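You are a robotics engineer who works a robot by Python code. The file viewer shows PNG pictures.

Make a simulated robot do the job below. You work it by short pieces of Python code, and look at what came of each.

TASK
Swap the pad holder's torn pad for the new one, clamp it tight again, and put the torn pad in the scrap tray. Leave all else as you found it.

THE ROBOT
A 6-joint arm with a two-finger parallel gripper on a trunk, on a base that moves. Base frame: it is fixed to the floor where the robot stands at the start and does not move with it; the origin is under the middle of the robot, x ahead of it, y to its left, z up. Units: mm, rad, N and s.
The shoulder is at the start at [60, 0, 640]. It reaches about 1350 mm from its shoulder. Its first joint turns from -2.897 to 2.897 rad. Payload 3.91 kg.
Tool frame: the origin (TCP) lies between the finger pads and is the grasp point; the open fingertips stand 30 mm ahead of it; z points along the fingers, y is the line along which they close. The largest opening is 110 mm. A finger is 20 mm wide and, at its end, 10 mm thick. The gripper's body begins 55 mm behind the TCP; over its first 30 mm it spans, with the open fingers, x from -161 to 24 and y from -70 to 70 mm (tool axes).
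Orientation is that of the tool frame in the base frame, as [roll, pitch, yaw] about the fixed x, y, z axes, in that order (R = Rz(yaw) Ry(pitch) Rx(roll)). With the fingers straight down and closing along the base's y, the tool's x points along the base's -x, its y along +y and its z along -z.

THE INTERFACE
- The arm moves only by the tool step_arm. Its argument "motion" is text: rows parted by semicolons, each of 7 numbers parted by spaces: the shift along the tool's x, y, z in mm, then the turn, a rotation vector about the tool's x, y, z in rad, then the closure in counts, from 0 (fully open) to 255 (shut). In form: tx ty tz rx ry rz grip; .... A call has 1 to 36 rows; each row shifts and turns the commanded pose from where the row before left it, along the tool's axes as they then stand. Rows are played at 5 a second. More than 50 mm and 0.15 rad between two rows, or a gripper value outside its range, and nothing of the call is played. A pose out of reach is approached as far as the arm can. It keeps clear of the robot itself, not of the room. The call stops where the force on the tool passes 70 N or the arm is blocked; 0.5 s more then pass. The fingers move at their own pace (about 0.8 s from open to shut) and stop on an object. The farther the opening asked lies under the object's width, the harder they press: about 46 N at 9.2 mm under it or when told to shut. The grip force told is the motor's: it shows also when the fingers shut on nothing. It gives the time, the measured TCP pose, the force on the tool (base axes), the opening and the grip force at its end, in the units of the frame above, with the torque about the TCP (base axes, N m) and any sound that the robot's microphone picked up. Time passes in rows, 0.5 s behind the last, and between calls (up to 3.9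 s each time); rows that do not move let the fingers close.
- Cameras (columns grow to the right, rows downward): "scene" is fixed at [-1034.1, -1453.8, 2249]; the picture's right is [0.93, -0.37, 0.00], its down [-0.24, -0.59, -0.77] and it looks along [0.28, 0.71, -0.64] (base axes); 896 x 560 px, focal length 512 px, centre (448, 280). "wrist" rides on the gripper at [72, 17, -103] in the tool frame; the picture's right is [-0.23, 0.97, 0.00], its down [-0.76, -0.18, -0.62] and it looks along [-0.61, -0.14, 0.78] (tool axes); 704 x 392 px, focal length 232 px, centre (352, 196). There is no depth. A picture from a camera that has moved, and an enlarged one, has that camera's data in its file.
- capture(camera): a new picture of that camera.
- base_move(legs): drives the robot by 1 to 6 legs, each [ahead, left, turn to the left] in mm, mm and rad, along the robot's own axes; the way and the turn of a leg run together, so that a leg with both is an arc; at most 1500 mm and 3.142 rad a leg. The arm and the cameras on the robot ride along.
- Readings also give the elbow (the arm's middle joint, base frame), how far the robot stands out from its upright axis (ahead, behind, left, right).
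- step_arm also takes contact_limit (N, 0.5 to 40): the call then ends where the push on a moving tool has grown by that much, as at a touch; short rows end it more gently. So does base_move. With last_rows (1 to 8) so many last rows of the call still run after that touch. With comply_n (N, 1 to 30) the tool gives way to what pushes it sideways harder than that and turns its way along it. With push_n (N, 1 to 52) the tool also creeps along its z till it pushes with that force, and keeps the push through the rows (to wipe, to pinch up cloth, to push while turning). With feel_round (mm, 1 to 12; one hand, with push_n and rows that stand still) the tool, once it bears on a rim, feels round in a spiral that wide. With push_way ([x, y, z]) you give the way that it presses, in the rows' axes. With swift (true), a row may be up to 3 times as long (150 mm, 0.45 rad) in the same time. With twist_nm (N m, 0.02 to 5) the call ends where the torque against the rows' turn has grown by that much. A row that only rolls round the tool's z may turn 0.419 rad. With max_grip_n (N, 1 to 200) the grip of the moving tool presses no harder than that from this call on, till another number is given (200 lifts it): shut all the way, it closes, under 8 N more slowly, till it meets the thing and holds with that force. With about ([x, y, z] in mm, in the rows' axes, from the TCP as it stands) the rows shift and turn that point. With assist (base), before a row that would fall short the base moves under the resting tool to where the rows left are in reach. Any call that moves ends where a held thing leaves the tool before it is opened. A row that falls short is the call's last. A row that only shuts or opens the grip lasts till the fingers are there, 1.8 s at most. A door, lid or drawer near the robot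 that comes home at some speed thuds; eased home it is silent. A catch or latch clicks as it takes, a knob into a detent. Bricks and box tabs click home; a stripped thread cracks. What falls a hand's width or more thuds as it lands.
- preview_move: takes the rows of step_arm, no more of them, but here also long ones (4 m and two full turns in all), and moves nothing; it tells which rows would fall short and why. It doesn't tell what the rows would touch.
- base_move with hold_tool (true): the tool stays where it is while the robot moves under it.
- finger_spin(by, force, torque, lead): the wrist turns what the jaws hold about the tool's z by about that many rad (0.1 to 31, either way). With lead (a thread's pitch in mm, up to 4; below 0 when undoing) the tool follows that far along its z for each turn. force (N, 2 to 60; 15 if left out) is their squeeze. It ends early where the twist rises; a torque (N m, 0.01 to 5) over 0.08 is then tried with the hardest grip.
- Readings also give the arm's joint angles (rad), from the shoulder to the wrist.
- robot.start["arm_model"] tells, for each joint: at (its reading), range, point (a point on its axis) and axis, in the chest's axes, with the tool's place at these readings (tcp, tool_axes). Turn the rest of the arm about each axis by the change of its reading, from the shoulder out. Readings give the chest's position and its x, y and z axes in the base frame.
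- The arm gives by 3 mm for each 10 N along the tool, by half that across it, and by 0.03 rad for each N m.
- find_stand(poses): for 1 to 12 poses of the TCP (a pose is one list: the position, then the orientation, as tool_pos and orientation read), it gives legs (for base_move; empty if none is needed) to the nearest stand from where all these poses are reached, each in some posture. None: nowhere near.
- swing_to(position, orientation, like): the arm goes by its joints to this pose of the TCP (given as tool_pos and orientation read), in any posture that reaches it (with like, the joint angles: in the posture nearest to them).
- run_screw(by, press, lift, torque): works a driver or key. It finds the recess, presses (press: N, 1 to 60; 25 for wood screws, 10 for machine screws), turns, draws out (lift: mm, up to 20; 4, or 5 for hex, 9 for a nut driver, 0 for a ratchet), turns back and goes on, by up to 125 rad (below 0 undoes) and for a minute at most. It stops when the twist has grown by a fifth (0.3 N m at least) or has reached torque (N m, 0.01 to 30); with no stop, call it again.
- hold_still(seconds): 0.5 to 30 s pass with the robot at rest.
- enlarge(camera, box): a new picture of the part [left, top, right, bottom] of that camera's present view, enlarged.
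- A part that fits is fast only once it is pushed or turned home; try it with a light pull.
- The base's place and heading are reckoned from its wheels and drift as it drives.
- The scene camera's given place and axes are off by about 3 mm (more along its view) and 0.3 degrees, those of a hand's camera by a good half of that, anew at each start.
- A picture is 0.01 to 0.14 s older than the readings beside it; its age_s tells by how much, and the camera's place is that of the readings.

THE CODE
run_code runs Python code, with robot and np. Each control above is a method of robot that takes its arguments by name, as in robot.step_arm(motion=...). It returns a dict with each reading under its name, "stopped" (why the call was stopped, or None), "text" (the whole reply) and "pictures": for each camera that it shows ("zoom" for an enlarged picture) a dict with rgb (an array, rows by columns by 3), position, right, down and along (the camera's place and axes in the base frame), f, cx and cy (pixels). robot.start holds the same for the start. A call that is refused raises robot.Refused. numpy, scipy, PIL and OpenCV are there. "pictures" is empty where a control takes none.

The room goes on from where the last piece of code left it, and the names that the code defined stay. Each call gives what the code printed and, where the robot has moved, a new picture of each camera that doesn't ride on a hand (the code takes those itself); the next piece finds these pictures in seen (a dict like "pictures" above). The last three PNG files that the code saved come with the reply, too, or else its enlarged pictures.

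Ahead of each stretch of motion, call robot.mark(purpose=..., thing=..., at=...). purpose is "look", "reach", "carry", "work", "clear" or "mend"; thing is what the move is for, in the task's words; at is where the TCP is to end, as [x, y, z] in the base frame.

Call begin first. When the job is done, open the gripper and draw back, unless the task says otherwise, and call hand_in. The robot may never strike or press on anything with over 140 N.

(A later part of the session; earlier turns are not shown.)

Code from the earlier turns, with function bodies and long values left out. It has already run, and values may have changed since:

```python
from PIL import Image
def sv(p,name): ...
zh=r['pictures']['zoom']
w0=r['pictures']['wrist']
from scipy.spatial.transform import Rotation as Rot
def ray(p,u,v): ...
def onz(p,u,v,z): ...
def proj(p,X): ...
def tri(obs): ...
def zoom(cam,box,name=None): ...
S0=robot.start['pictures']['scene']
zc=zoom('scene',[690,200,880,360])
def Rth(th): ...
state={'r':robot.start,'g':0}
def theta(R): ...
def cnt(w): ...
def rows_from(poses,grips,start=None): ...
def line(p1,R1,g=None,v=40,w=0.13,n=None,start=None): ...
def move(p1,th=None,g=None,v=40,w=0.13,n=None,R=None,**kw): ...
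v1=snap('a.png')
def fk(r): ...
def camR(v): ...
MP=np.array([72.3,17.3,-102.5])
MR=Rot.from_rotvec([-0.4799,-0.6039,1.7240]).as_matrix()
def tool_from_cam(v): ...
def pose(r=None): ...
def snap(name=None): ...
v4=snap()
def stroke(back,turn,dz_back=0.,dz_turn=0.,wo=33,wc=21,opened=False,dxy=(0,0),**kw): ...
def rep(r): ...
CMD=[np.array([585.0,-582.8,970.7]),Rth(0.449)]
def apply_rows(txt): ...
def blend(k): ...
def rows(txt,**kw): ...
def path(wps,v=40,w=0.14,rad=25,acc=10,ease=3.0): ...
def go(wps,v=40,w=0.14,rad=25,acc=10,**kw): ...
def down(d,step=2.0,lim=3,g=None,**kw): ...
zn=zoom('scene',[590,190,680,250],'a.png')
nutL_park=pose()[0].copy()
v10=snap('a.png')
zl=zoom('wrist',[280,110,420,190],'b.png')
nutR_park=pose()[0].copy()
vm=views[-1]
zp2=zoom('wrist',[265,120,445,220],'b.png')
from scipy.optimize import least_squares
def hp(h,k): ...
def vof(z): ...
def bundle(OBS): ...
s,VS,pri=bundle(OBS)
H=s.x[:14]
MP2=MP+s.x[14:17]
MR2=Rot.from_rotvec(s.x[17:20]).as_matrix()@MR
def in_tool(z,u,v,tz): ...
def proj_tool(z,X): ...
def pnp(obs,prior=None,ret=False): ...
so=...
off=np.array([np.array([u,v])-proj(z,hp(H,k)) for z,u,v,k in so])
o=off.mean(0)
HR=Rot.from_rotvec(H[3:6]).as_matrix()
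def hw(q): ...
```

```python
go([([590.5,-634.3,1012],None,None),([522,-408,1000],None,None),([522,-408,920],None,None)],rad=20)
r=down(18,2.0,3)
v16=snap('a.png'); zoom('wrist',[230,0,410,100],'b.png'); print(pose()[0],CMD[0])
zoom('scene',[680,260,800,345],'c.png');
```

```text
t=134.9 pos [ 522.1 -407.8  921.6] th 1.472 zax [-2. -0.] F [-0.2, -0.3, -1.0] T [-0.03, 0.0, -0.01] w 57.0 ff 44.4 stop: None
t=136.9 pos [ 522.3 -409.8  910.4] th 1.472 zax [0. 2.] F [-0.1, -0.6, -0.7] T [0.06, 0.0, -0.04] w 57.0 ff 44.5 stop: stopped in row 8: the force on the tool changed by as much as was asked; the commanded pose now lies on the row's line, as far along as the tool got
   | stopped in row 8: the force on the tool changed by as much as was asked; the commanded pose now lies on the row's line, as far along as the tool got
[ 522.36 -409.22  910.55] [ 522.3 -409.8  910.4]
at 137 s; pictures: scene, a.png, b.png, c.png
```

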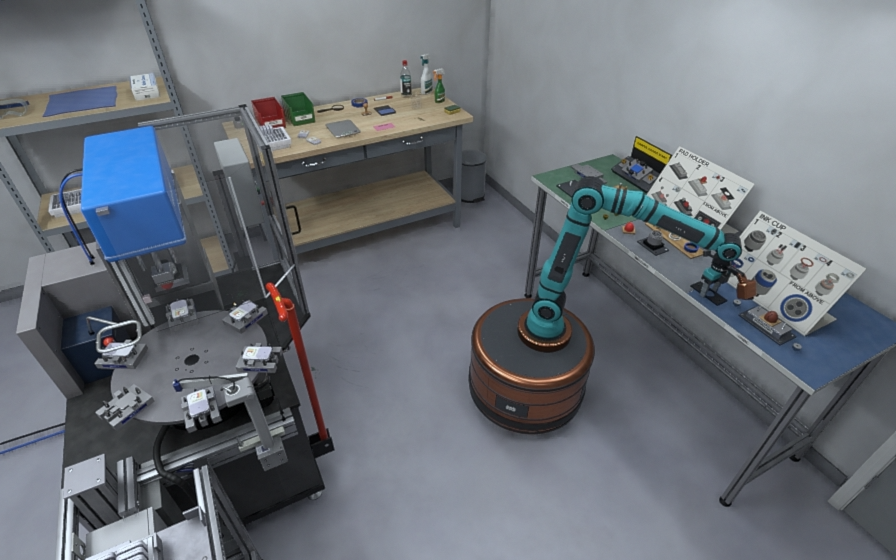

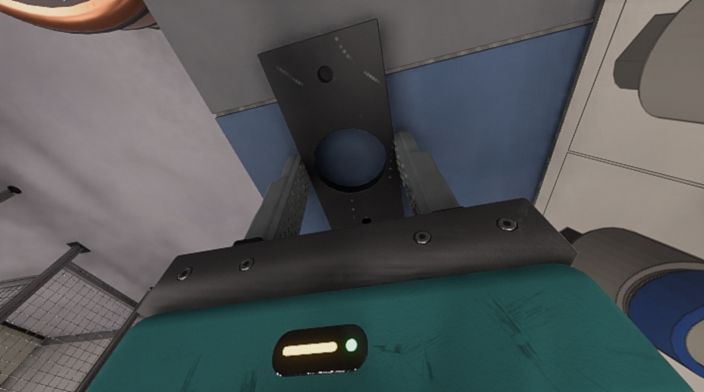

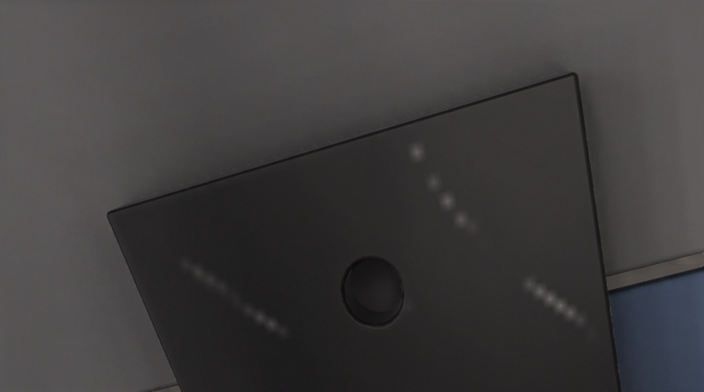

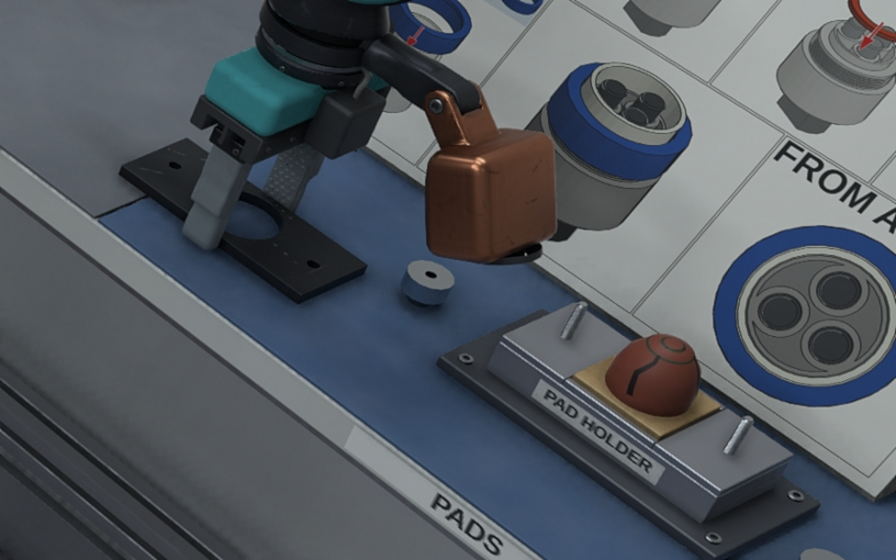

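```python
plate_park=pose()
robot.mark(purpose='clear',thing='clamp plate',at=[522,-409,911])
rows('0 0 0 0 0 0 %d'%cnt(69))
robot.mark(purpose='reach',thing='torn pad',at=[591,-635,943])
go([([522.3,-409.5,985],1.472,69),([590.6,-634.9,1015],2.95,62),([590.6,-634.9,975],3.043,62)],rad=25)
v17=snap('a.png'); zt1=zoom('wrist',[265,95,445,195],'b.png'); print(pose()[0],CMD[0])
zoom('scene',[740,295,800,345],'c.png');
```

```text
t=137.5 pos [ 522.5 -409.4  910.2] th 1.472 zax [-2.  2.] F [0.4, 0.5, 0.4] T [-0.01, -0.02, -0.03] w 68.8 ff 0.0 stop: None
   | mean force: [0.09, -0.34, -0.14]
t=141.2 pos [ 591.2 -634.1  974.7] th 3.048 zax [-6.  3.] F [-0.6, 0.4, 0.1] T [0.01, 0.0, 0.02] w 63.2 ff 0.0 stop: None
[ 591.32 -633.83  975.4 ] [ 590.75 -634.7   974.93]
at 141 s; pictures: scene, a.png, b.png, c.png
```

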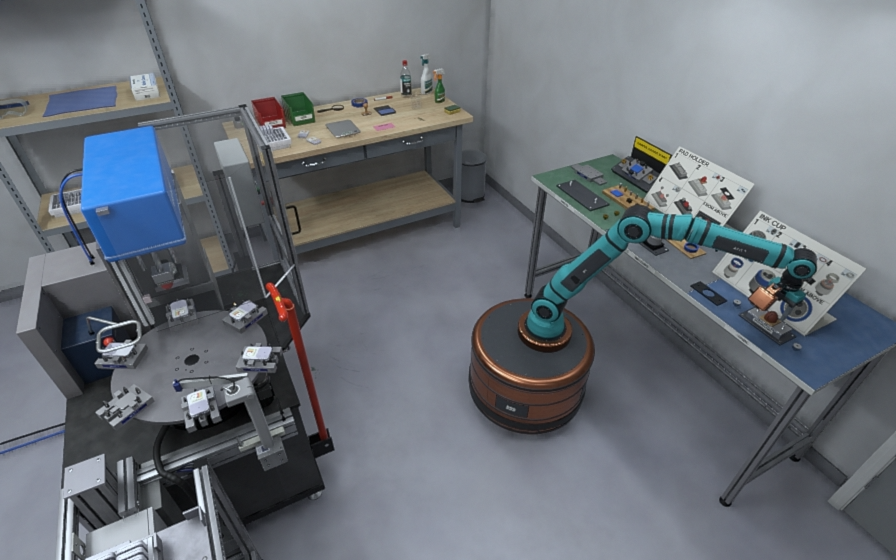

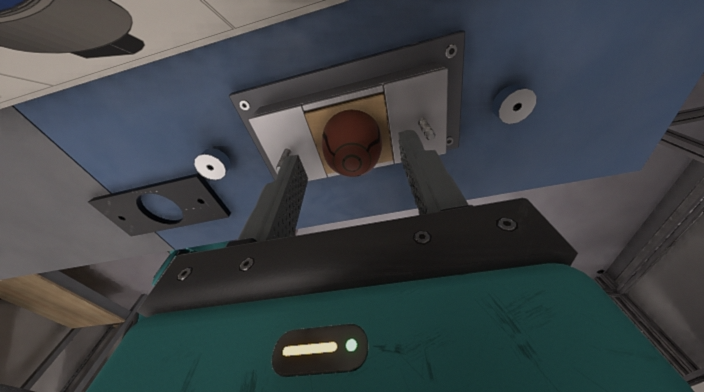

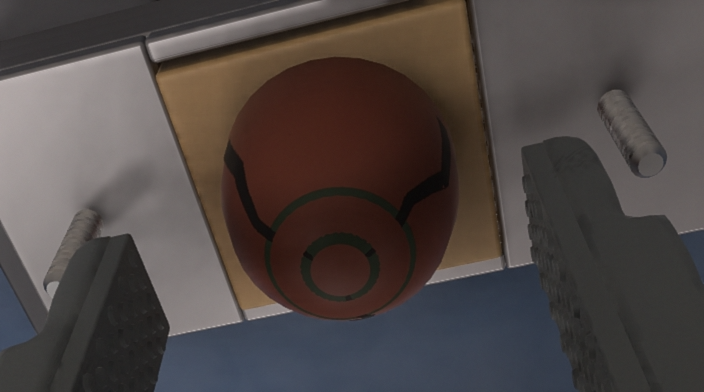

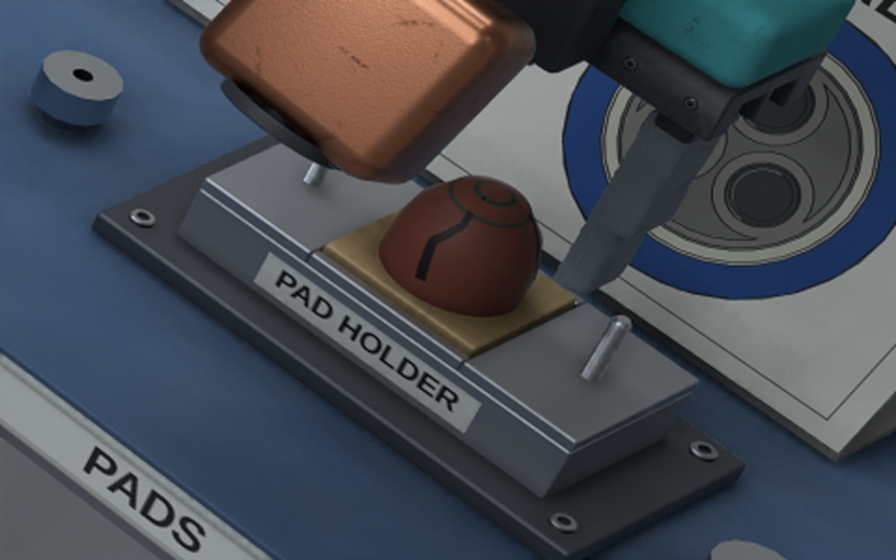

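```python
zt2=zoom('wrist',[370,30,550,130],'a.png'); zt3=zoom('wrist',[170,85,350,185],'b.png'); zt4=zoom('wrist',[295,70,405,132],'c.png')
T17=pnp([(v17,244.5,105.5,'sBL'),(v17,451,52,'sBR'),(zt1,651,164,'tR')])
print(T17[0])
def in_holder(T,z,u,v,hz):
    p,R=T; o=HR.T@(p+R@MP2-H[:3]); d=HR.T@R@MR2@np.array([(u-z['cx'])/z['f'],(v-z['cy'])/z['f'],1]); return o+d*(hz-o[2])/d[2]
for n,uv in dict(BL=(157,72),FL=(245,310),FR=(498,257),BR=(466,0)).items(): print(n,in_holder(T17,zt1,*uv,-7.7))
for hz in (-8,-9,-10,-11,-12): print(hz,in_holder(T17,zt1,613,103,hz),in_holder(T17,zt1,243,320,hz),in_holder(T17,zt1,506,267,hz),in_holder(T17,zt1,143,43,hz))
for hz in (-5,0): print(in_holder(T17,zt1,222,200,hz),in_holder(T17,zt1,458,190,hz))
print(in_holder(T17,zt1,338,58,-7.7))
for hz in (24,27,30): print(in_holder(T17,zt1,340,270,hz))
# scene camera: corrected by the offset seen at the holder
so_off=o/zh['f']
def sz(z,u,v,h): return onz(z,u-so_off[0]*z['f'],v-so_off[1]*z['f'],h)
A=[sz(zn,*uv,886) for uv in [(329,337),(335,392),(453,402)]]; print(A,np.linalg.norm(A[0]-A[1]),np.linalg.norm(A[2]-A[1]),(A[0]+A[2])/2, np.arctan2(*(A[0]-A[1])[1::-1]),np.arctan2(*(A[2]-A[1])[1::-1]))
print(proj(zn,A[2])-proj(zn,A[2]-[0,0,8]))
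```

```text
pnp res [ 0.6  0.   0.6 -0.5 -0.5 -0.   0.3  0.9 -0.6 -0.  -0.1  0.1]
[ 591.53 -633.29  975.05]
BL [26.38 27.59 -7.7 ]
FL [-25.66  27.24  -7.7 ]
FR [-25.3  -26.86  -7.7 ]
BR [ 25.72 -27.84  -7.7 ]
-8 [  1.68 -51.35  -8.  ] [-28.2  28.5  -8. ] [-28.21 -28.18  -8.  ] [31.64 28.27 -8.  ]
-9 [  1.24 -51.56  -9.  ] [-28.82  28.78  -9.  ] [-28.84 -28.25  -9.  ] [31.39 28.55 -9.  ]
-10 [  0.8  -51.78 -10.  ] [-29.44  29.06 -10.  ] [-29.46 -28.32 -10.  ] [ 31.13  28.82 -10.  ]
-11 [  0.36 -51.99 -11.  ] [-30.07  29.34 -11.  ] [-30.08 -28.39 -11.  ] [ 30.88  29.1  -11.  ]
-12 [ -0.08 -52.2  -12.  ] [-30.69  29.62 -12.  ] [-30.71 -28.46 -12.  ] [ 30.62  29.38 -12.  ]
[ 1.13 23.37 -5.  ] [ -7.33 -21.1   -5.  ]
[ 3.38 22.11  0.  ] [ -4.81 -20.98   0.  ]
[21.3 -4.4 -7.7]
[-2.45  0.9  24.  ]
[-0.71  0.49 27.  ]
[ 1.02  0.08 30.  ]
[array([491.8 , 111.39, 886.  ]), array([464.47,  69.76, 886.  ]), array([513.6 ,  40.75, 886.  ])] 49.803546433028835 57.05776421687678 [502.7   76.07 886.  ] 0.989766705594149 -0.5333724841701267
[  3.81 -13.23]
at 141 s; pictures: a.png, b.png, c.png
```

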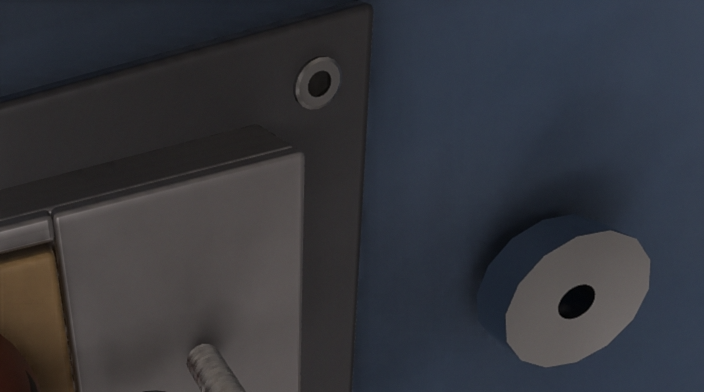

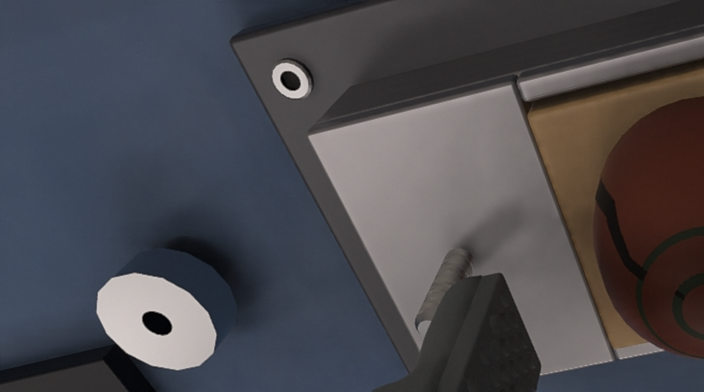

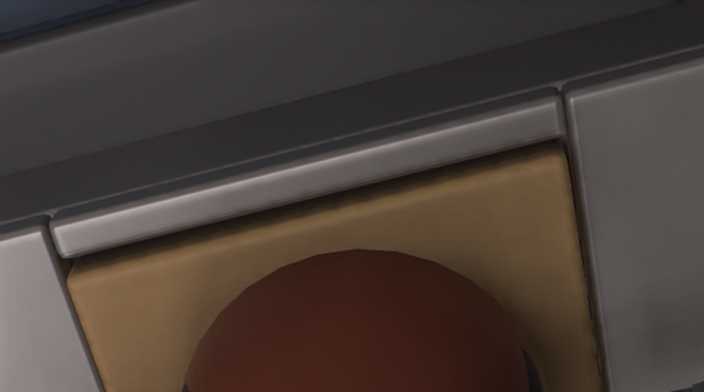

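```python
def in_tool_x(z,u,v,tx):
    d=MR2@np.array([(u-z['cx'])/z['f'],(v-z['cy'])/z['f'],1]); return MP2+d*(tx-MP2[0])/d[0]
print(in_tool_x(zt1,668,216,9),in_tool_x(zt1,625,217,9),in_tool_x(zl,574,238,9),in_tool_x(zl,540,238,9))
print('nuts', hw(in_holder(T17,zt2,577,301.5,897.4-922.4)),nutR_park,hw(in_holder(T17,zt3,157,323,897.4-922.4)),nutL_park)
r=go([([590.4,-635.6,965],3.043,61),([590.4,-635.6,947],3.043,61)],v=5,acc=5,rad=4,contact_limit=4)
v18=snap(); zt5=zoom('wrist',[250,100,450,212],'a.png'); print(pose()[0],CMD[0])
```

```text
[ 9.   47.33  4.32] [ 9.   42.32  6.25] [ 9.   26.73  3.99] [ 9.   23.29  5.39]
nuts [ 591.79 -761.61  897.06] [ 590.96 -761.35  916.97] [ 572.93 -502.9   897.74] [ 572.3  -502.87  917.87]
t=142.9 pos [ 589.2 -633.5  947.7] th 3.049 zax [4. 1.] F [0.3, -0.4, 1.4] T [-0.04, -0.03, 0.0] w 60.1 ff 0.1 stop: None
[ 590.39 -633.7   947.61] [ 590.1  -635.08  947.18]
at 143 s; pictures: scene, a.png
```

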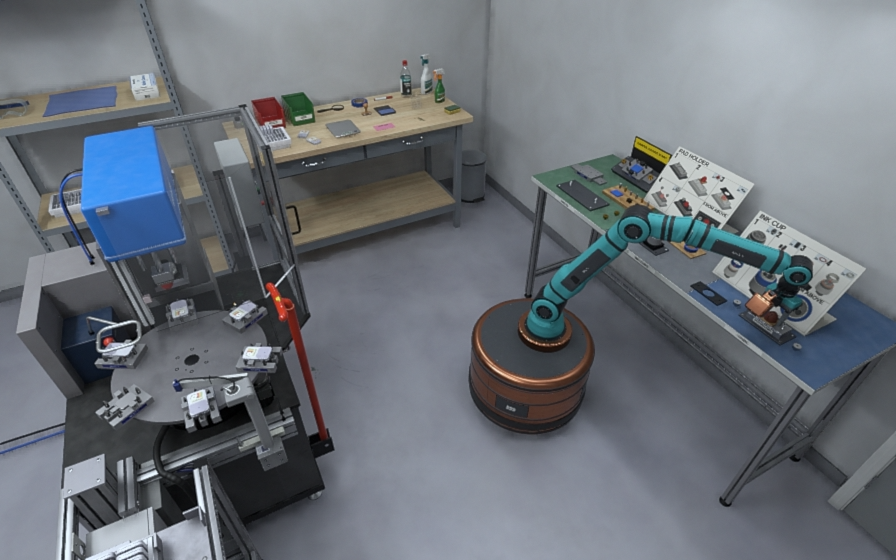

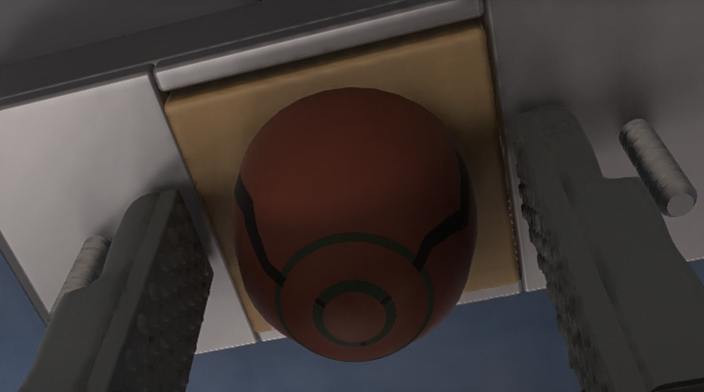

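```python
E=[in_tool(zt5,*uv,33) for uv in [(165,103),(256,333),(487,30),(518,283)]]; print(E,np.mean(E,0))
dy=np.mean(E,0)[1]-0.4
g=state['g']
r=rows('0 %.2f 1 0 0 0 %d; '%(dy,g)+'; '.join(['0 0 1.3 0 0 0 %d'%g]*6),contact_limit=3)
v19=snap(); zt6=zoom('wrist',[250,100,450,212],'a.png'); print(pose()[0],CMD[0])
```

```text
[array([ 25.4 , -27.04,  33.  ]), array([-26.71, -27.08,  33.  ]), array([25.11, 28.97, 33.  ]), array([-26.45,  28.47,  33.  ])] [-0.66  0.83 33.  ]
t=144.3 pos [ 591.2 -636.7  944.6] th 3.049 zax [4. 1.] F [0.8, 0.3, -0.2] T [-0.04, 0.0, 0.03] w 60.1 ff 0.1 stop: stopped in row 5: the force on the tool changed by as much as was asked; the commanded pose now lies on the row's line, as far along as the tool got
   | stopped in row 5: the force on the tool changed by as much as was asked; the commanded pose now lies on the row's line, as far along as the tool got
[ 591.55 -636.25  944.95] [ 591.2 -636.7  944.6]
at 144 s; pictures: scene, a.png
```

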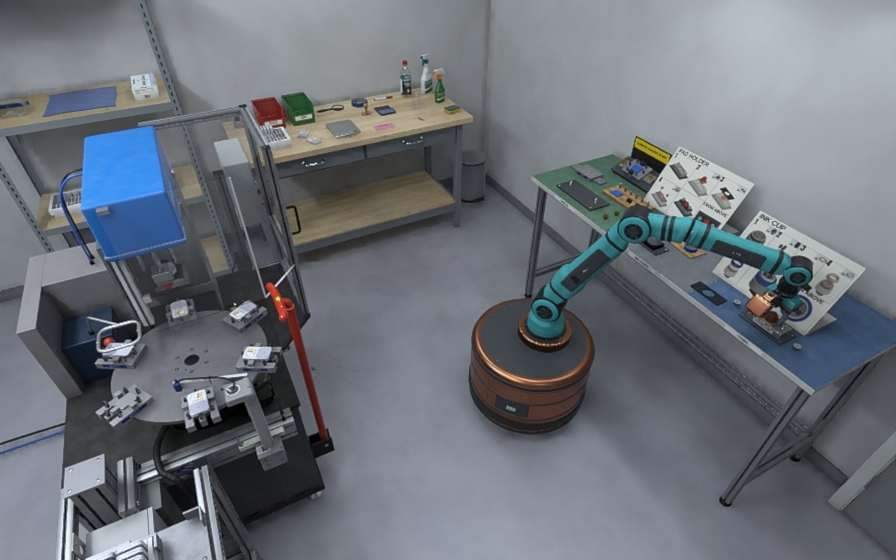

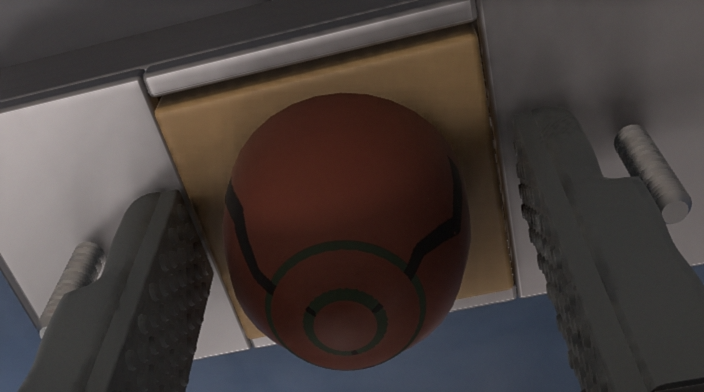

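```python
E=[in_tool(zt6,*uv,30.4) for uv in [(156,108),(246,340),(477,34),(511,290)]]; print(E,np.mean(E,0))
dy=np.mean(E,0)[1]-0.4
r=rows('0 %.2f 0 0 0 0 %d; '%(dy*0.8,cnt(63))+'; '.join(['0 0 1.0 0 0 0 %d'%cnt(63)]*6),contact_limit=3)
v19=snap(); zt6=zoom('wrist',[250,100,450,212],'a.png'); print(pose()[0],CMD[0])
```

```text
[array([ 25.81, -27.99,  30.4 ]), array([-26.12, -28.82,  30.4 ]), array([25.75, 27.11, 30.4 ]), array([-25.94,  26.73,  30.4 ])] [-0.13 -0.74 30.4 ]
t=145.7 pos [ 589.1 -634.6  945.5] th 3.049 zax [4. 3.] F [0.3, 0.5, 0.8] T [-0.02, -0.03, 0.0] w 63.4 ff 0.1 stop: stopped in row 4: the force on the tool changed by as much as was asked; the commanded pose now lies on the row's line, as far along as the tool got
   | stopped in row 4: the force on the tool changed by as much as was asked; the commanded pose now lies on the row's line, as far along as the tool got
[ 589.64 -634.95  945.92] [ 589.1 -634.6  945.5]
at 146 s; pictures: scene, a.png
```

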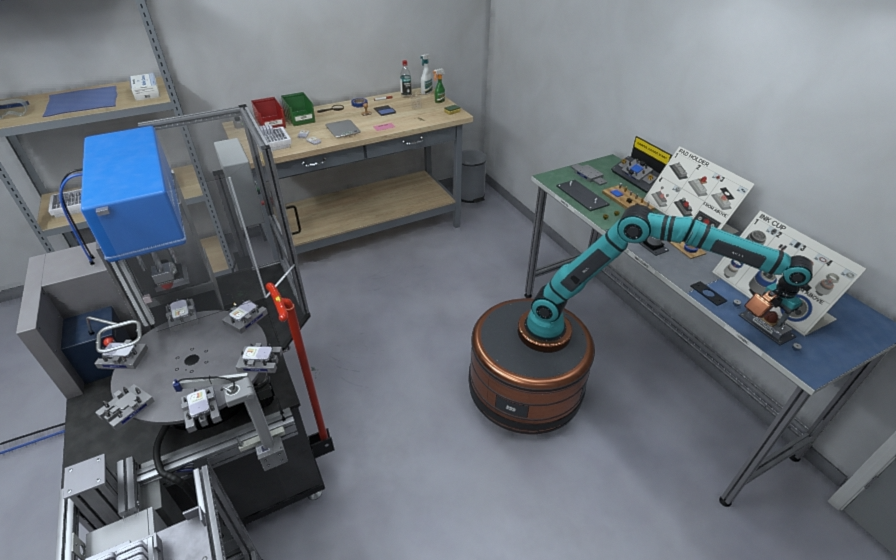

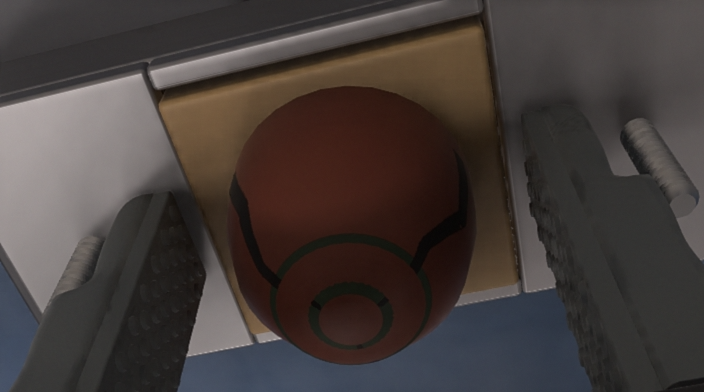

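```python
zu=zoom('scene',[755,303,795,335],'a.png')
zu1=zoom('wrist',[380,110,470,175]); zu2=zoom('wrist',[250,135,340,215])
def bright(z,name,gam=0.6): Image.fromarray((255*(z['rgb']/255.)**gam).astype(np.uint8)).save(name)
bright(zu1,'b.png'); bright(zu2,'c.png')
T19=pnp([(zt6,683,205,'tR'),(zt6,160,100,hw([25.6,27.7,-7.7])),(zt6,484,24,hw([25.6,-27.7,-7.7]))]); print(T19[0])
print(in_tool_x(zt6,637,132,0.5),in_tool_x(zt6,683,205,0.5))
```

```text
pnp res [-0.2 -2.7 -0.4  1.3  0.3  1.5 -0.4  1.  -1.5  1.1  0.5  1.6]
[ 589.43 -634.37  944.99]
[ 0.5  52.97 34.6 ] [ 0.5  52.94  8.13]
at 146 s; pictures: a.png, b.png, c.png
```

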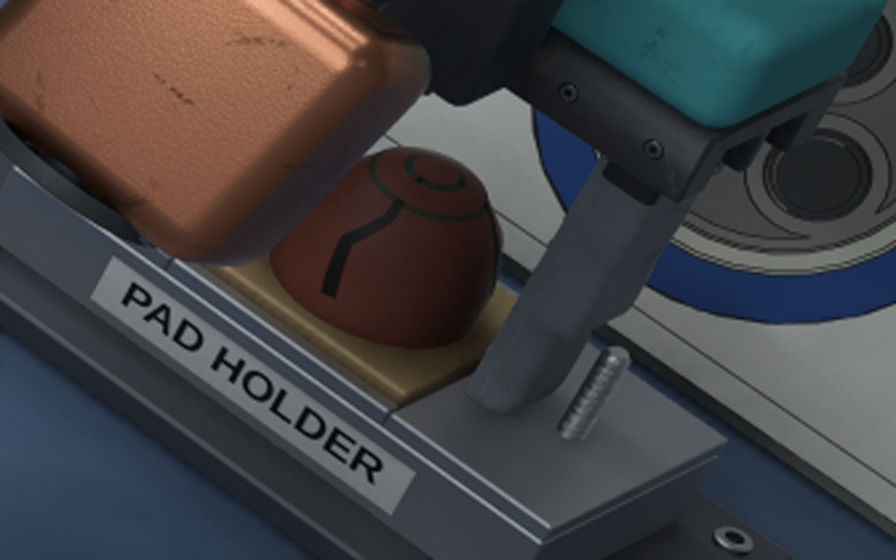

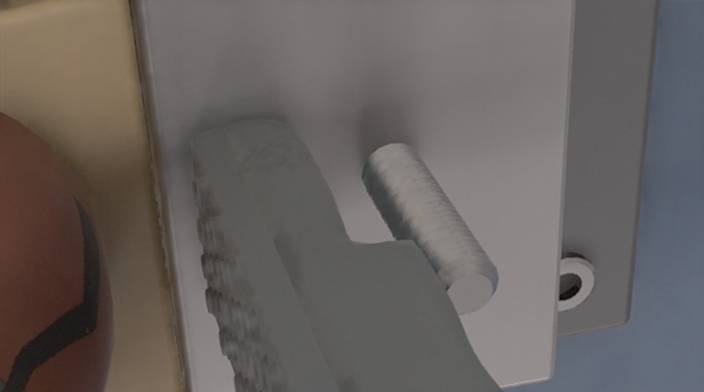

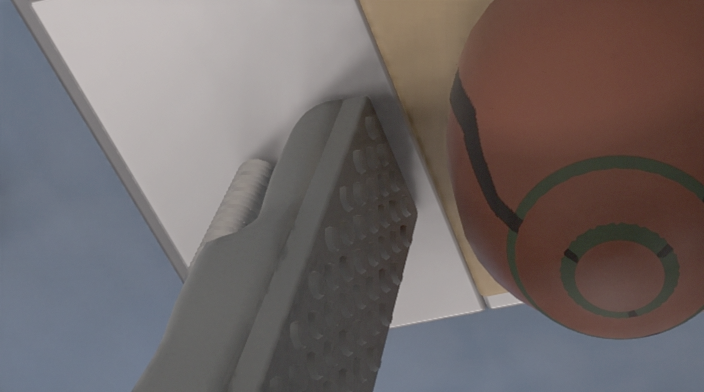

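```python
r=rows('0.3 0 1.2 0 0 0 %d; 0.3 0 1.3 0 0 0 %d; 0 0 0 0 0 0 %d; 0 0 0 0 0 0 %d'%(cnt(59),cnt(59),cnt(59),cnt(49)))
v20=snap(); zt7=zoom('wrist',[250,100,450,212],'a.png'); print(pose()[0],CMD[0]); zoom('scene',[755,303,795,335],'b.png');
```

```text
t=146.5 pos [ 589.2 -634.1  945.4] th 3.049 zax [ 2. -1.] F [-1.4, -1.1, 6.4] T [0.0, -0.04, -0.03] w 55.2 ff 28.0 stop: None
   | mean force: [-0.99, -0.46, 4.98]
[ 589.64 -634.11  945.57] [ 589.71 -634.54  943.  ]
at 147 s; pictures: scene, a.png, b.png
```

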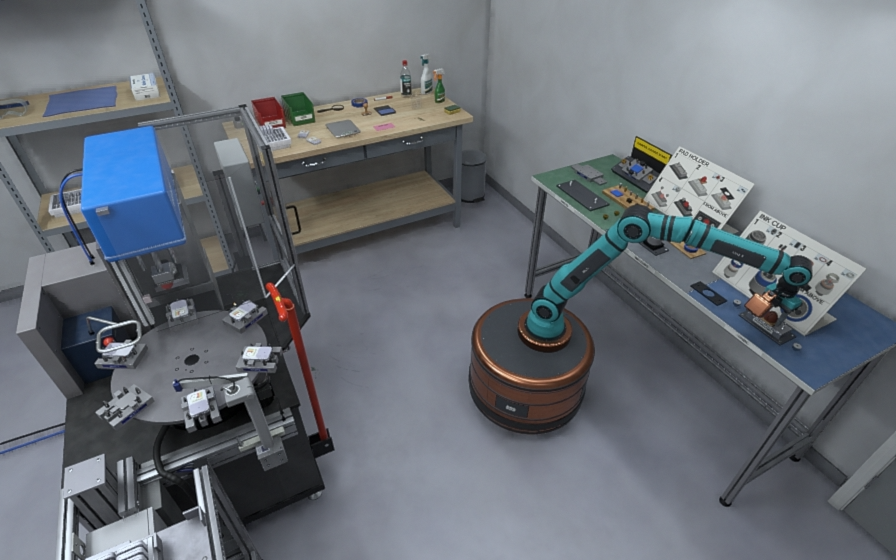

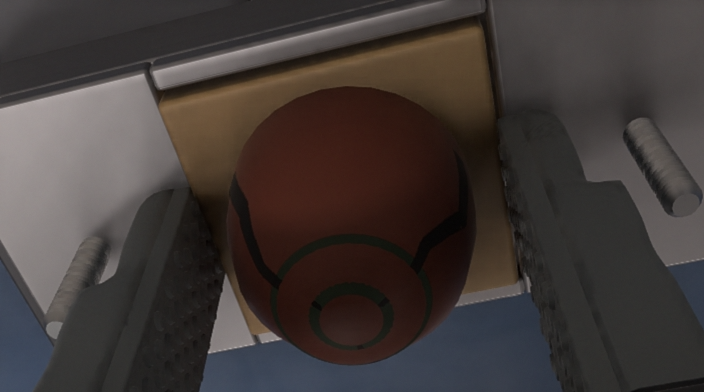

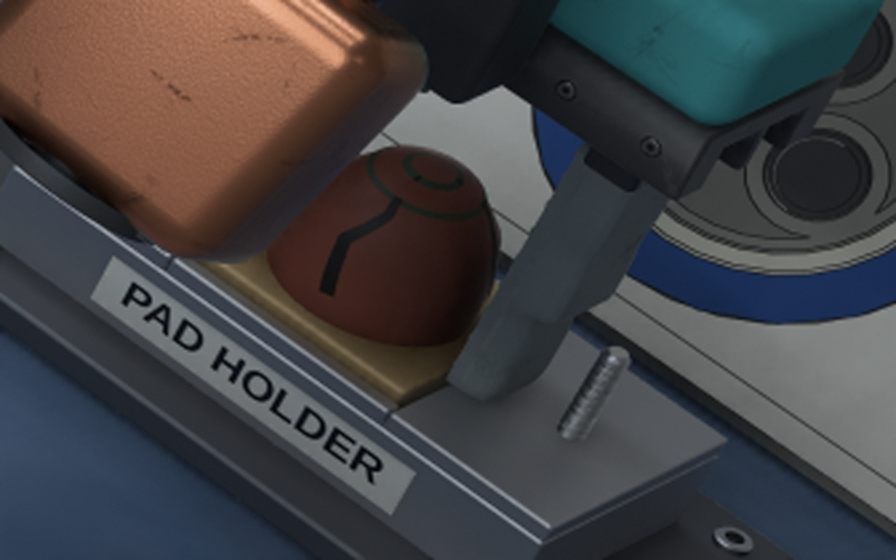

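```python
pad_seat=pose()
print('PH card',sz(S0,712,243,878),sz(S0,645,200,878),sz(S0,755,184,1138),sz(S0,680,146,1138))
print('IC card',sz(zc,254,251,880),sz(zc,578,474,880),sz(zc,421,38,1138),sz(zc,792,240,1138))
print('wall',sz(S0,896,322,876),sz(S0,848,293,876),sz(S0,613,154,876))
robot.mark(purpose='carry',thing='torn pad, toward the scrap tray',at=[750,-205,1200])
r=go([(CMD[0]+[0,0,22],None,None)],v=8,acc=3)
v21=snap(); zt8=zoom('wrist',[250,100,450,212],'a.png'); print(pose()[0],CMD[0]); zoom('scene',[745,295,805,340],'b.png');
```

```text
PH card [ 795.8  -144.58  878.  ] [755.33 274.54 878.  ] [ 945.74 -121.86 1138.  ] [ 903.57  296.83 1138.  ]
IC card [ 641.76 -308.91  880.  ] [ 681.91 -725.16  880.  ] [ 792.04 -293.3  1138.  ] [ 833.09 -708.71 1138.  ]
wall [1068.28 -799.83  876.  ] [1053.82 -615.2   876.  ] [919.14 771.12 876.  ]
t=147.9 pos [ 589.7 -634.1  965.5] th 3.049 zax [-6. -8.] F [-0.2, -0.6, 0.3] T [0.0, 0.01, 0.0] w 54.8 ff 27.3 stop: None
[ 590.54 -633.97  964.82] [ 589.7  -634.43  965.13]
at 148 s; pictures: scene, a.png, b.png
```

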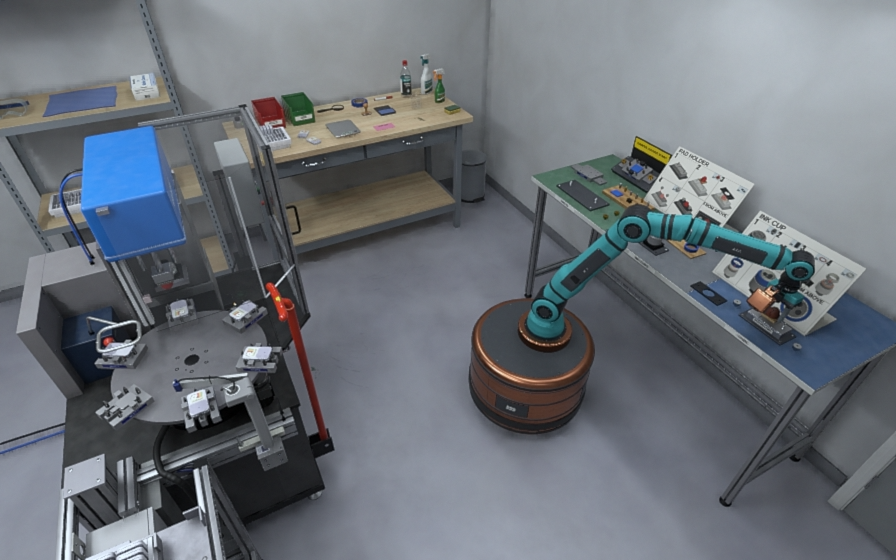

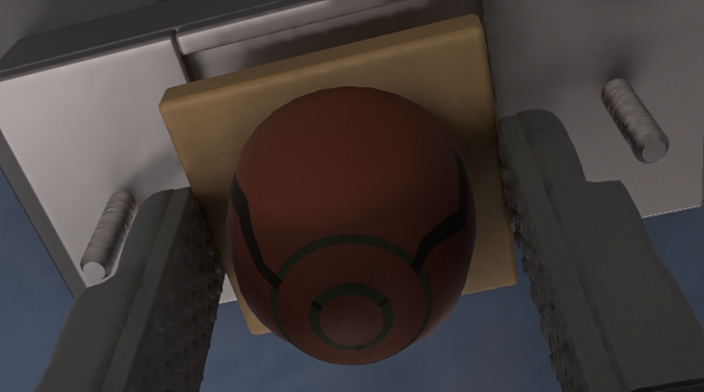

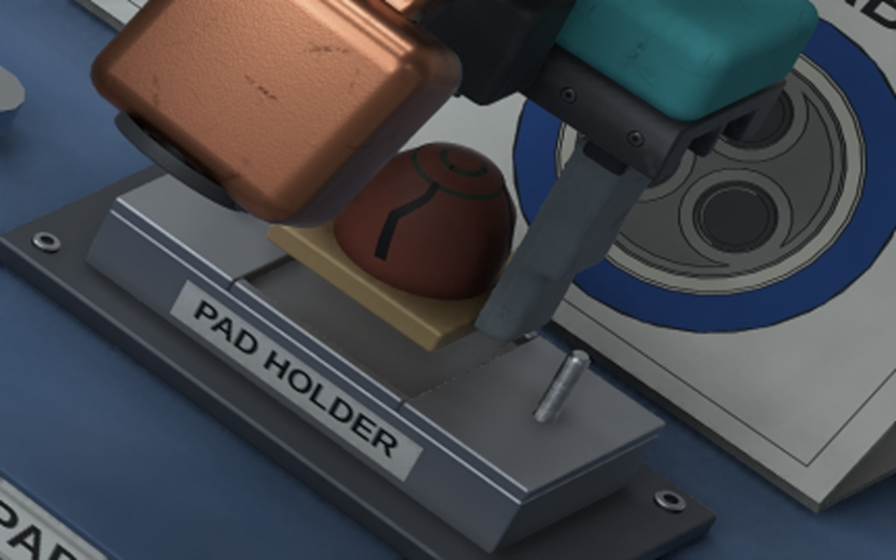

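```python
txt=path([([588,-630,1050],2.95,None),([680,-330,1180],1.5,None),([750,-205,1200],0.95,None)],rad=60,acc=8)
print(robot.preview_move(motion=txt)['text'])
robot.mark(purpose='look',thing='scrap tray, behind the cards',at=[750,-205,1200])
r=rows(txt)
v22=snap('a.png'); print(r['joint angles'],r['elbow'])
```

```text
every row is in reach
t=152.7 pos [ 750.5 -202.3 1197.7] th 0.945 zax [-2.  1.] F [0.3, 0.0, -0.1] T [0.02, 0.01, 0.01] w 54.8 ff 27.9 stop: None
[0.284, 0.278, 0.0, 0.988, -0.002, 1.876, 0.66] [255.9, -56.9, 1194.4]
at 153 s; pictures: scene, a.png
```

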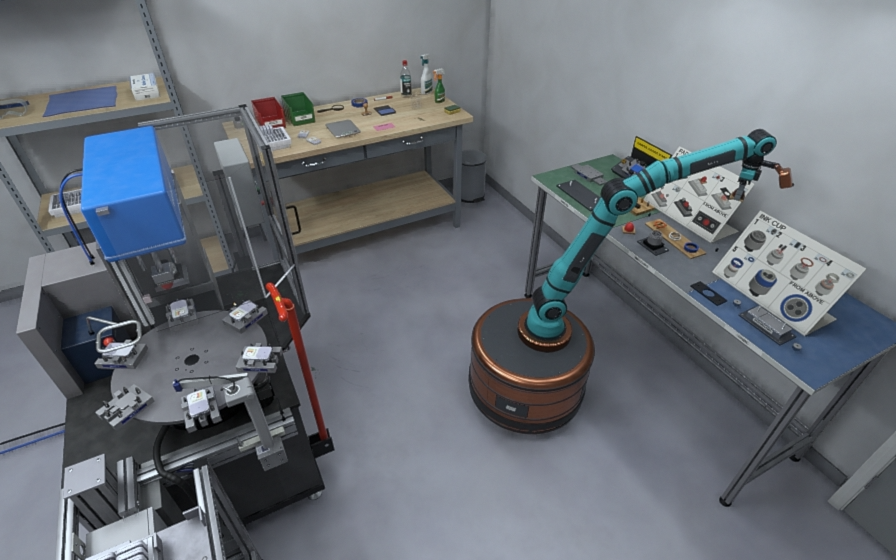

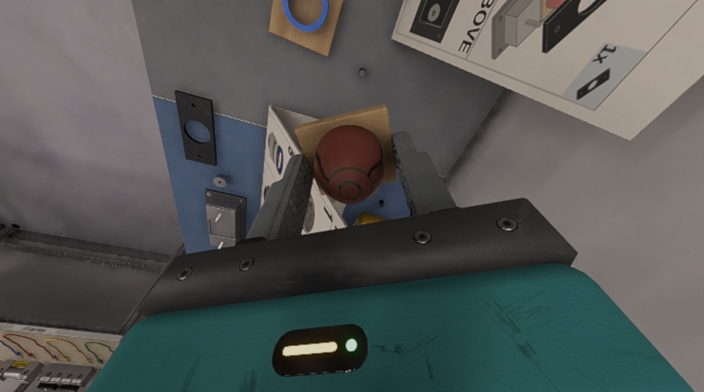

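```python
zy=zoom('wrist',[320,180,430,242]); bright(zy,'a.png',0.7)
for uv in [(362,213),(385,219),(355,224),(381,203),(445,180),(505,90)]: print(uv,onz(v22,*uv,876),onz(v22,*uv,905))
print(onz(v22,270,105,880),onz(v22,632,139,1138),onz(v22,392,38,880))
zoom('wrist',[0,290,140,392],'b.png');
zs22=zoom('scene',[740,295,800,345],'c.png');
```

```text
(362, 213) [ 895.11 -487.32  876.  ] [ 883.34 -463.22  905.  ]
(385, 219) [ 957.5  -483.41  876.  ] [ 941.48 -459.57  905.  ]
(355, 224) [ 894.31 -529.76  876.  ] [ 882.59 -502.76  905.  ]
(381, 203) [ 923.73 -439.79  876.  ] [ 910.   -418.92  905.  ]
(445, 180) [1023.78 -324.86  876.  ] [1003.25 -311.83  905.  ]
(505, 90) [1003.22 -130.52  876.  ] [ 984.09 -130.72  905.  ]
[ 636.48 -310.43  880.  ] [ 944.15 -121.92 1138.  ] [ 788.15 -140.13  880.  ]
at 153 s; pictures: a.png, b.png, c.png
```

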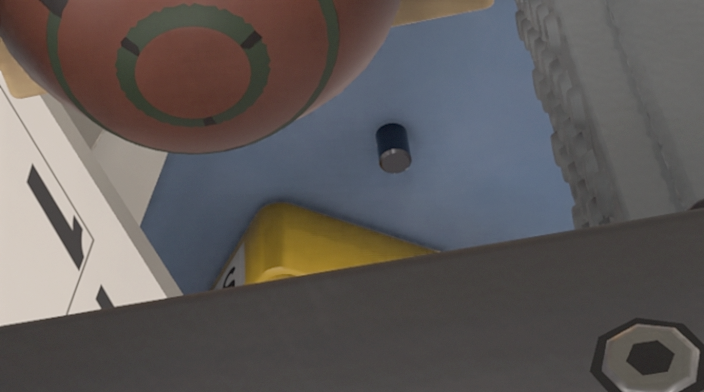

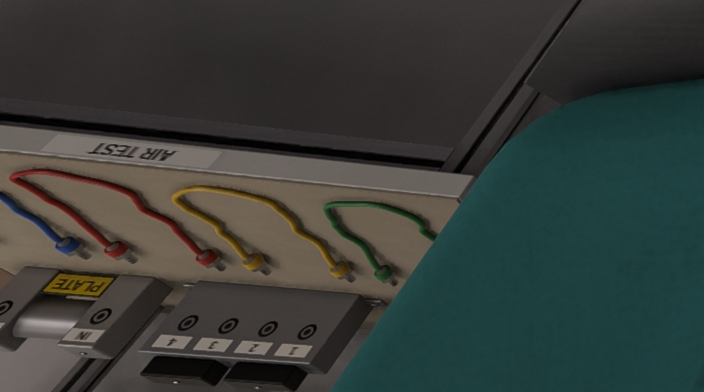

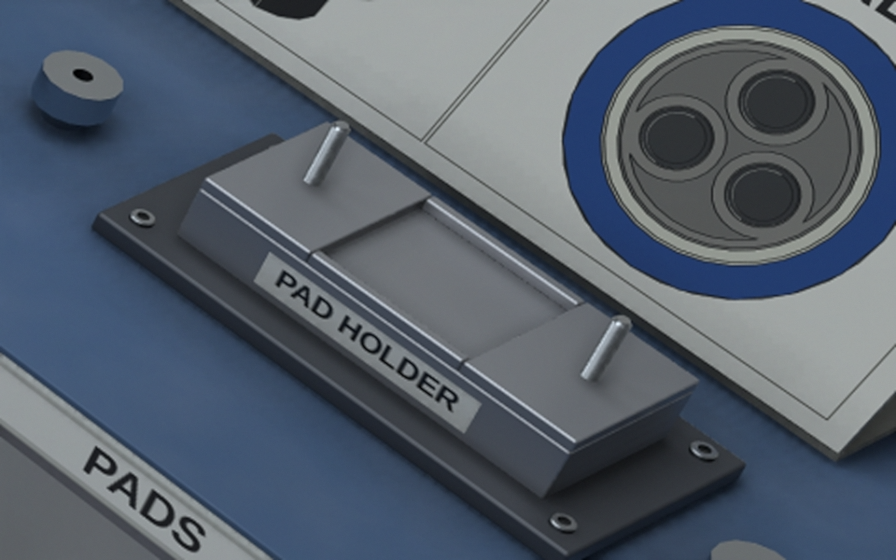

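```python
import cv2
def ortho(v,z,x0,x1,y0,y1,res):
    xs=np.arange(x0,x1,res); ys=np.arange(y1,y0,-res); X,Y=np.meshgrid(xs,ys)
    D=np.stack([X,Y,np.full_like(X,z)],-1)-v['position']; zc_=D@v['along']
    U=v['cx']+v['f']*(D@v['right'])/zc_; V=v['cy']+v['f']*(D@v['down'])/zc_; U[zc_<=0]=-5
    im=cv2.remap(v['rgb'],U.astype(np.float32),V.astype(np.float32),cv2.INTER_LINEAR)
    im=(255*(im/255.)**0.7).astype(np.uint8).copy()
    for x in range(int(np.ceil(x0/500))*500,x1,500): cv2.line(im,(int((x-x0)/res),0),(int((x-x0)/res),im.shape[0]),(255,255,0),1); cv2.putText(im,str(x),(int((x-x0)/res)+2,12),0,0.4,(255,255,0))
    for y in range(int(np.ceil(y0/500))*500,y1,500): cv2.line(im,(0,int((y1-y)/res)),(im.shape[1],int((y1-y)/res)),(255,255,0),1); cv2.putText(im,str(y),(2,int((y1-y)/res)-2),0,0.4,(255,255,0))
    return im
ims=[ortho(v,0,-800,1400,-2300,-100,5.) for v in (S0,w0,v1,v4,vm,v17,v22,v10)]
Image.fromarray(np.vstack([np.hstack(ims[:2]),np.hstack(ims[2:4])])).save('a.png')
Image.fromarray(np.vstack([np.hstack(ims[4:6]),np.hstack(ims[6:8])])).save('b.png')
```

```text
at 153 s; pictures: a.png, b.png
```

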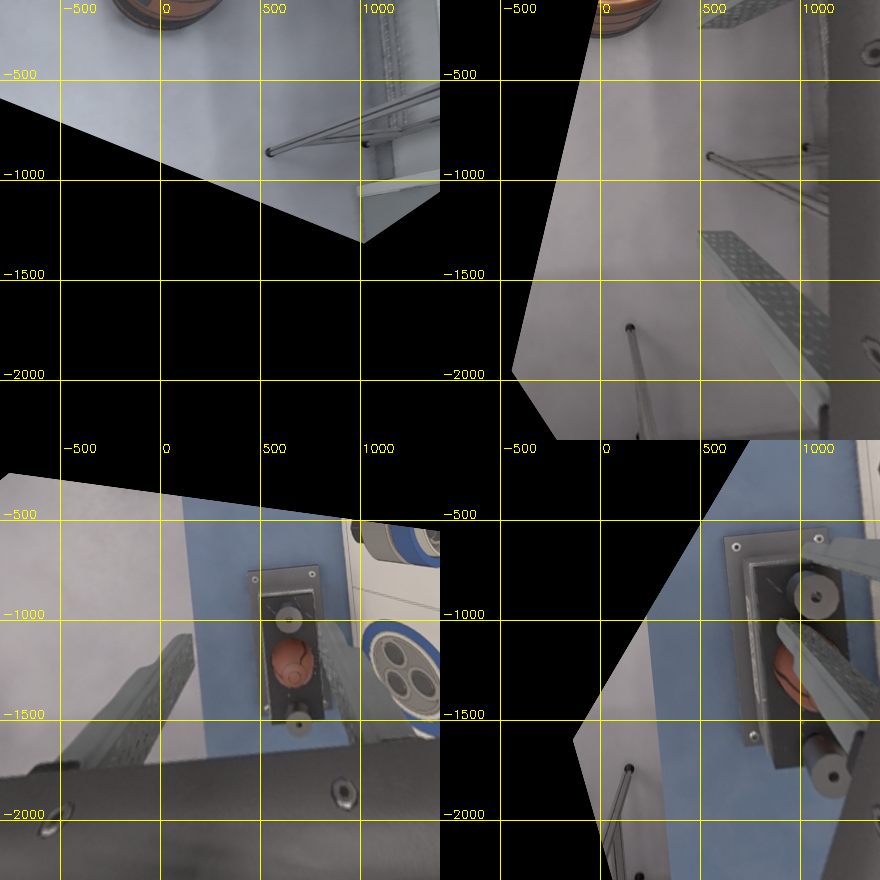

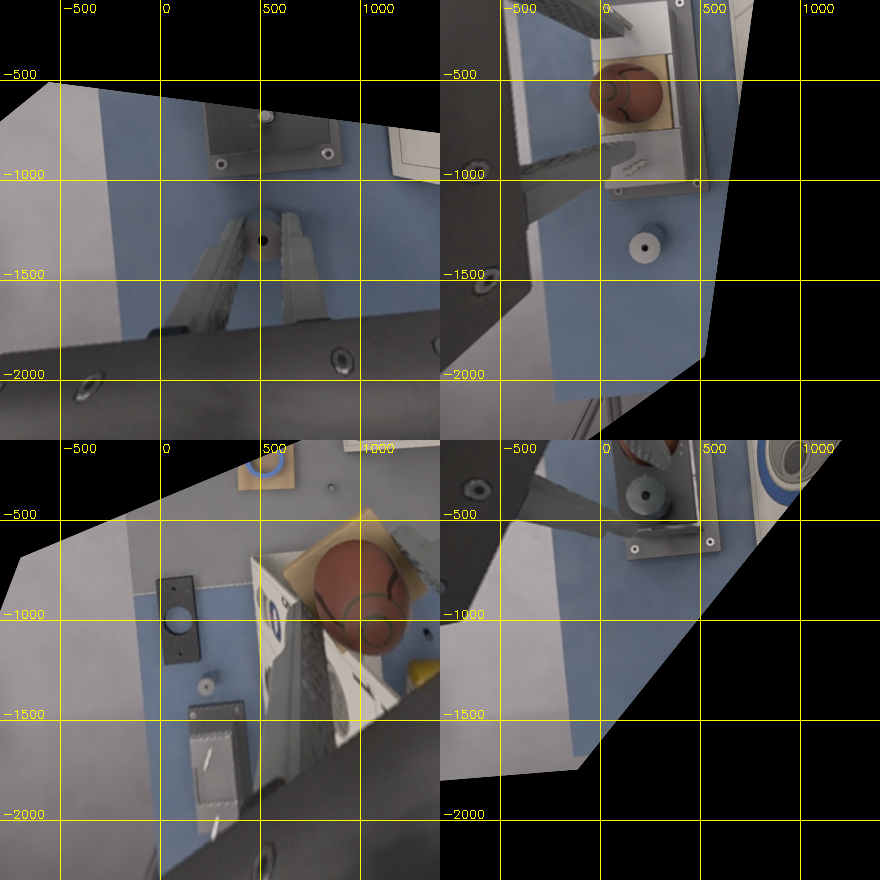

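```python
def Rtp(th,al=0.): return Rth(th)@Rot.from_rotvec([0,-al,0]).as_matrix()
def thal(R,near=1.5):
    y=R[:,1]; t=np.arctan2(y[0],y[1]); t+=2*np.pi*np.round((near-t)/(2*np.pi))
    z=Rth(t).T@R[:,2]; return t,float(np.arctan2(-z[0],z[2]))
def path2(wps,near,v=40,w=0.13,rad=25,acc=10):
    """wps: (pos,theta,tilt,width)"""
    p0,Ra=CMD; th0,al0=thal(Ra,near); tilt=Rot.from_matrix(Ra@Rtp(th0,al0).T).as_rotvec()
    K=[np.r_[p0,th0,al0,state['g']]]
    for q,t,a,wd in wps: K.append(np.r_[q,K[-1][3] if t is None else t,K[-1][4] if a is None else a,K[-1][5] if wd is None else cnt(wd)])
    met=lambda d: max(np.linalg.norm(d[:3]),np.hypot(d[3],d[4])*v/w,1e-6)
    pts=[K[0]]
    for i in range(1,len(K)-1):
        a,b,c=K[i-1],K[i],K[i+1]
        fa=min(0.5,rad/max(np.linalg.norm((b-a)[:3]),1e-6)); fc=min(0.5,rad/max(np.linalg.norm((c-b)[:3]),1e-6))
        s,e=b+(a-b)*fa,b+(c-b)*fc
        for t in np.linspace(0,1,12): pts.append((1-t)**2*s+2*t*(1-t)*b+t*t*e)
    pts.append(K[-1]); pts=np.array(pts)
    S=np.r_[0,np.cumsum([met(d) for d in np.diff(pts,axis=0)])]
    n=1
    while True:
        sp=np.array([min(v,acc*(i+1),acc*(n-i)) for i in range(n)],float)
        if sp.sum()>=S[-1]: break
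        n+=1
    s=np.cumsum(sp)/sp.sum()*S[-1]
    Q=np.array([np.interp(s,S,pts[:,j]) for j in range(6)]).T
    P=[(q[:3],Rot.from_rotvec(tilt*(1-si/S[-1])).as_matrix()@Rtp(q[3],q[4])) for q,si in zip(Q,s)]
    state['P']=P
    return rows_from(P,[int(round(q[5])) for q in Q],start=(p0,Ra))
robot.mark(purpose='carry',thing='torn pad, to the scrap tray',at=[955,-555,925])
txt=path2([([520,200,1215],-0.4,0.25,None),([240,440,1220],-1.67,0.55,None)],near=1.0,rad=200,acc=8)
pv=robot.preview_move(motion=txt)['text']; print(pv)
if 'every row' in pv:
    r=rows(txt); print(r['joint angles'],r['elbow'],r['stands out'])
    v23=snap('a.png')
```

```text
every row is in reach
t=159.0 pos [ 237.3  441.  1217. ] th 4.610 zax [-56. 517.] F [0.4, 0.4, -0.1] T [-0.04, 0.02, 0.02] w 54.8 ff 27.9 stop: None
[-1.059, -0.309, 0.0, 1.641, 0.314, 1.36, -0.609] [-4.7, -118.2, 1220.9] [314.0, 305.0, 542.0, 305.0]
at 159 s; pictures: scene, a.png
```

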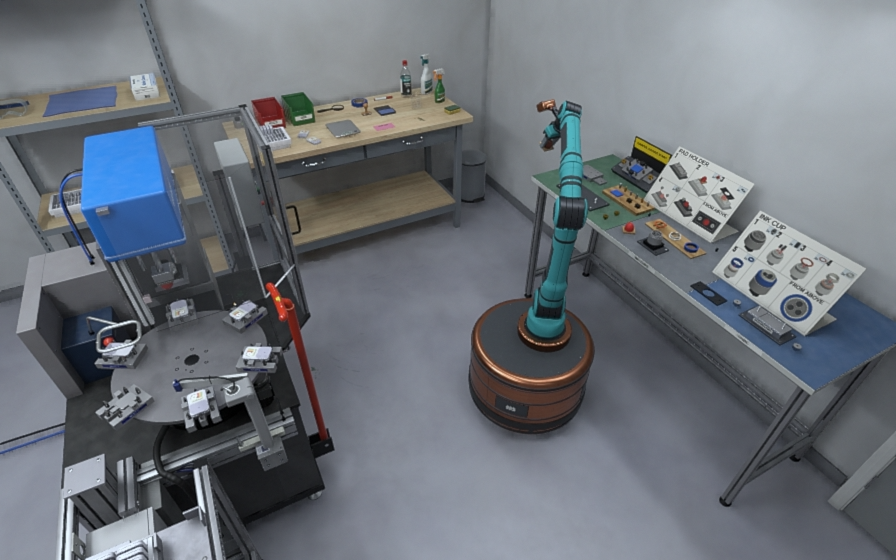

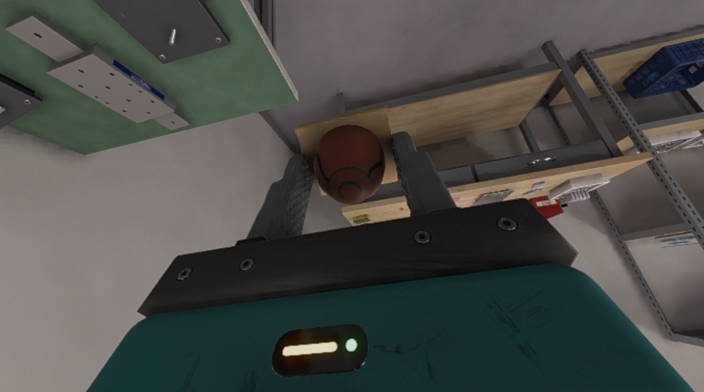

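```python
r=robot.base_move(legs=[[120,-1020,0],[280,-265,0]]); rep(r); blend(1.0); print(r['robot x, y, heading'],r['chest position'])
v24=snap('a.png')
for k in ('sFL','sBL','sFR','sBR','tL','tR'): print(k,proj(v24,hp(H,k)))
```

```text
t=166.2 pos [ 634.7 -862.8 1217.8] th 4.601 zax [-63. 518.] F [0.3, -0.9, -0.3] T [0.02, 0.01, -0.02] w 54.8 ff 27.7 stop: None
[396.0, -1304.6, 0.01] [461.7, -1304.6, 639.0]
sFL [382.65  97.94]
sBL [352.33 104.95]
sFR [376.99  26.76]
sBR [335.11  38.12]
tL [369.31 111.16]
tR [362.46  69.76]
at 166 s; pictures: scene, a.png
```

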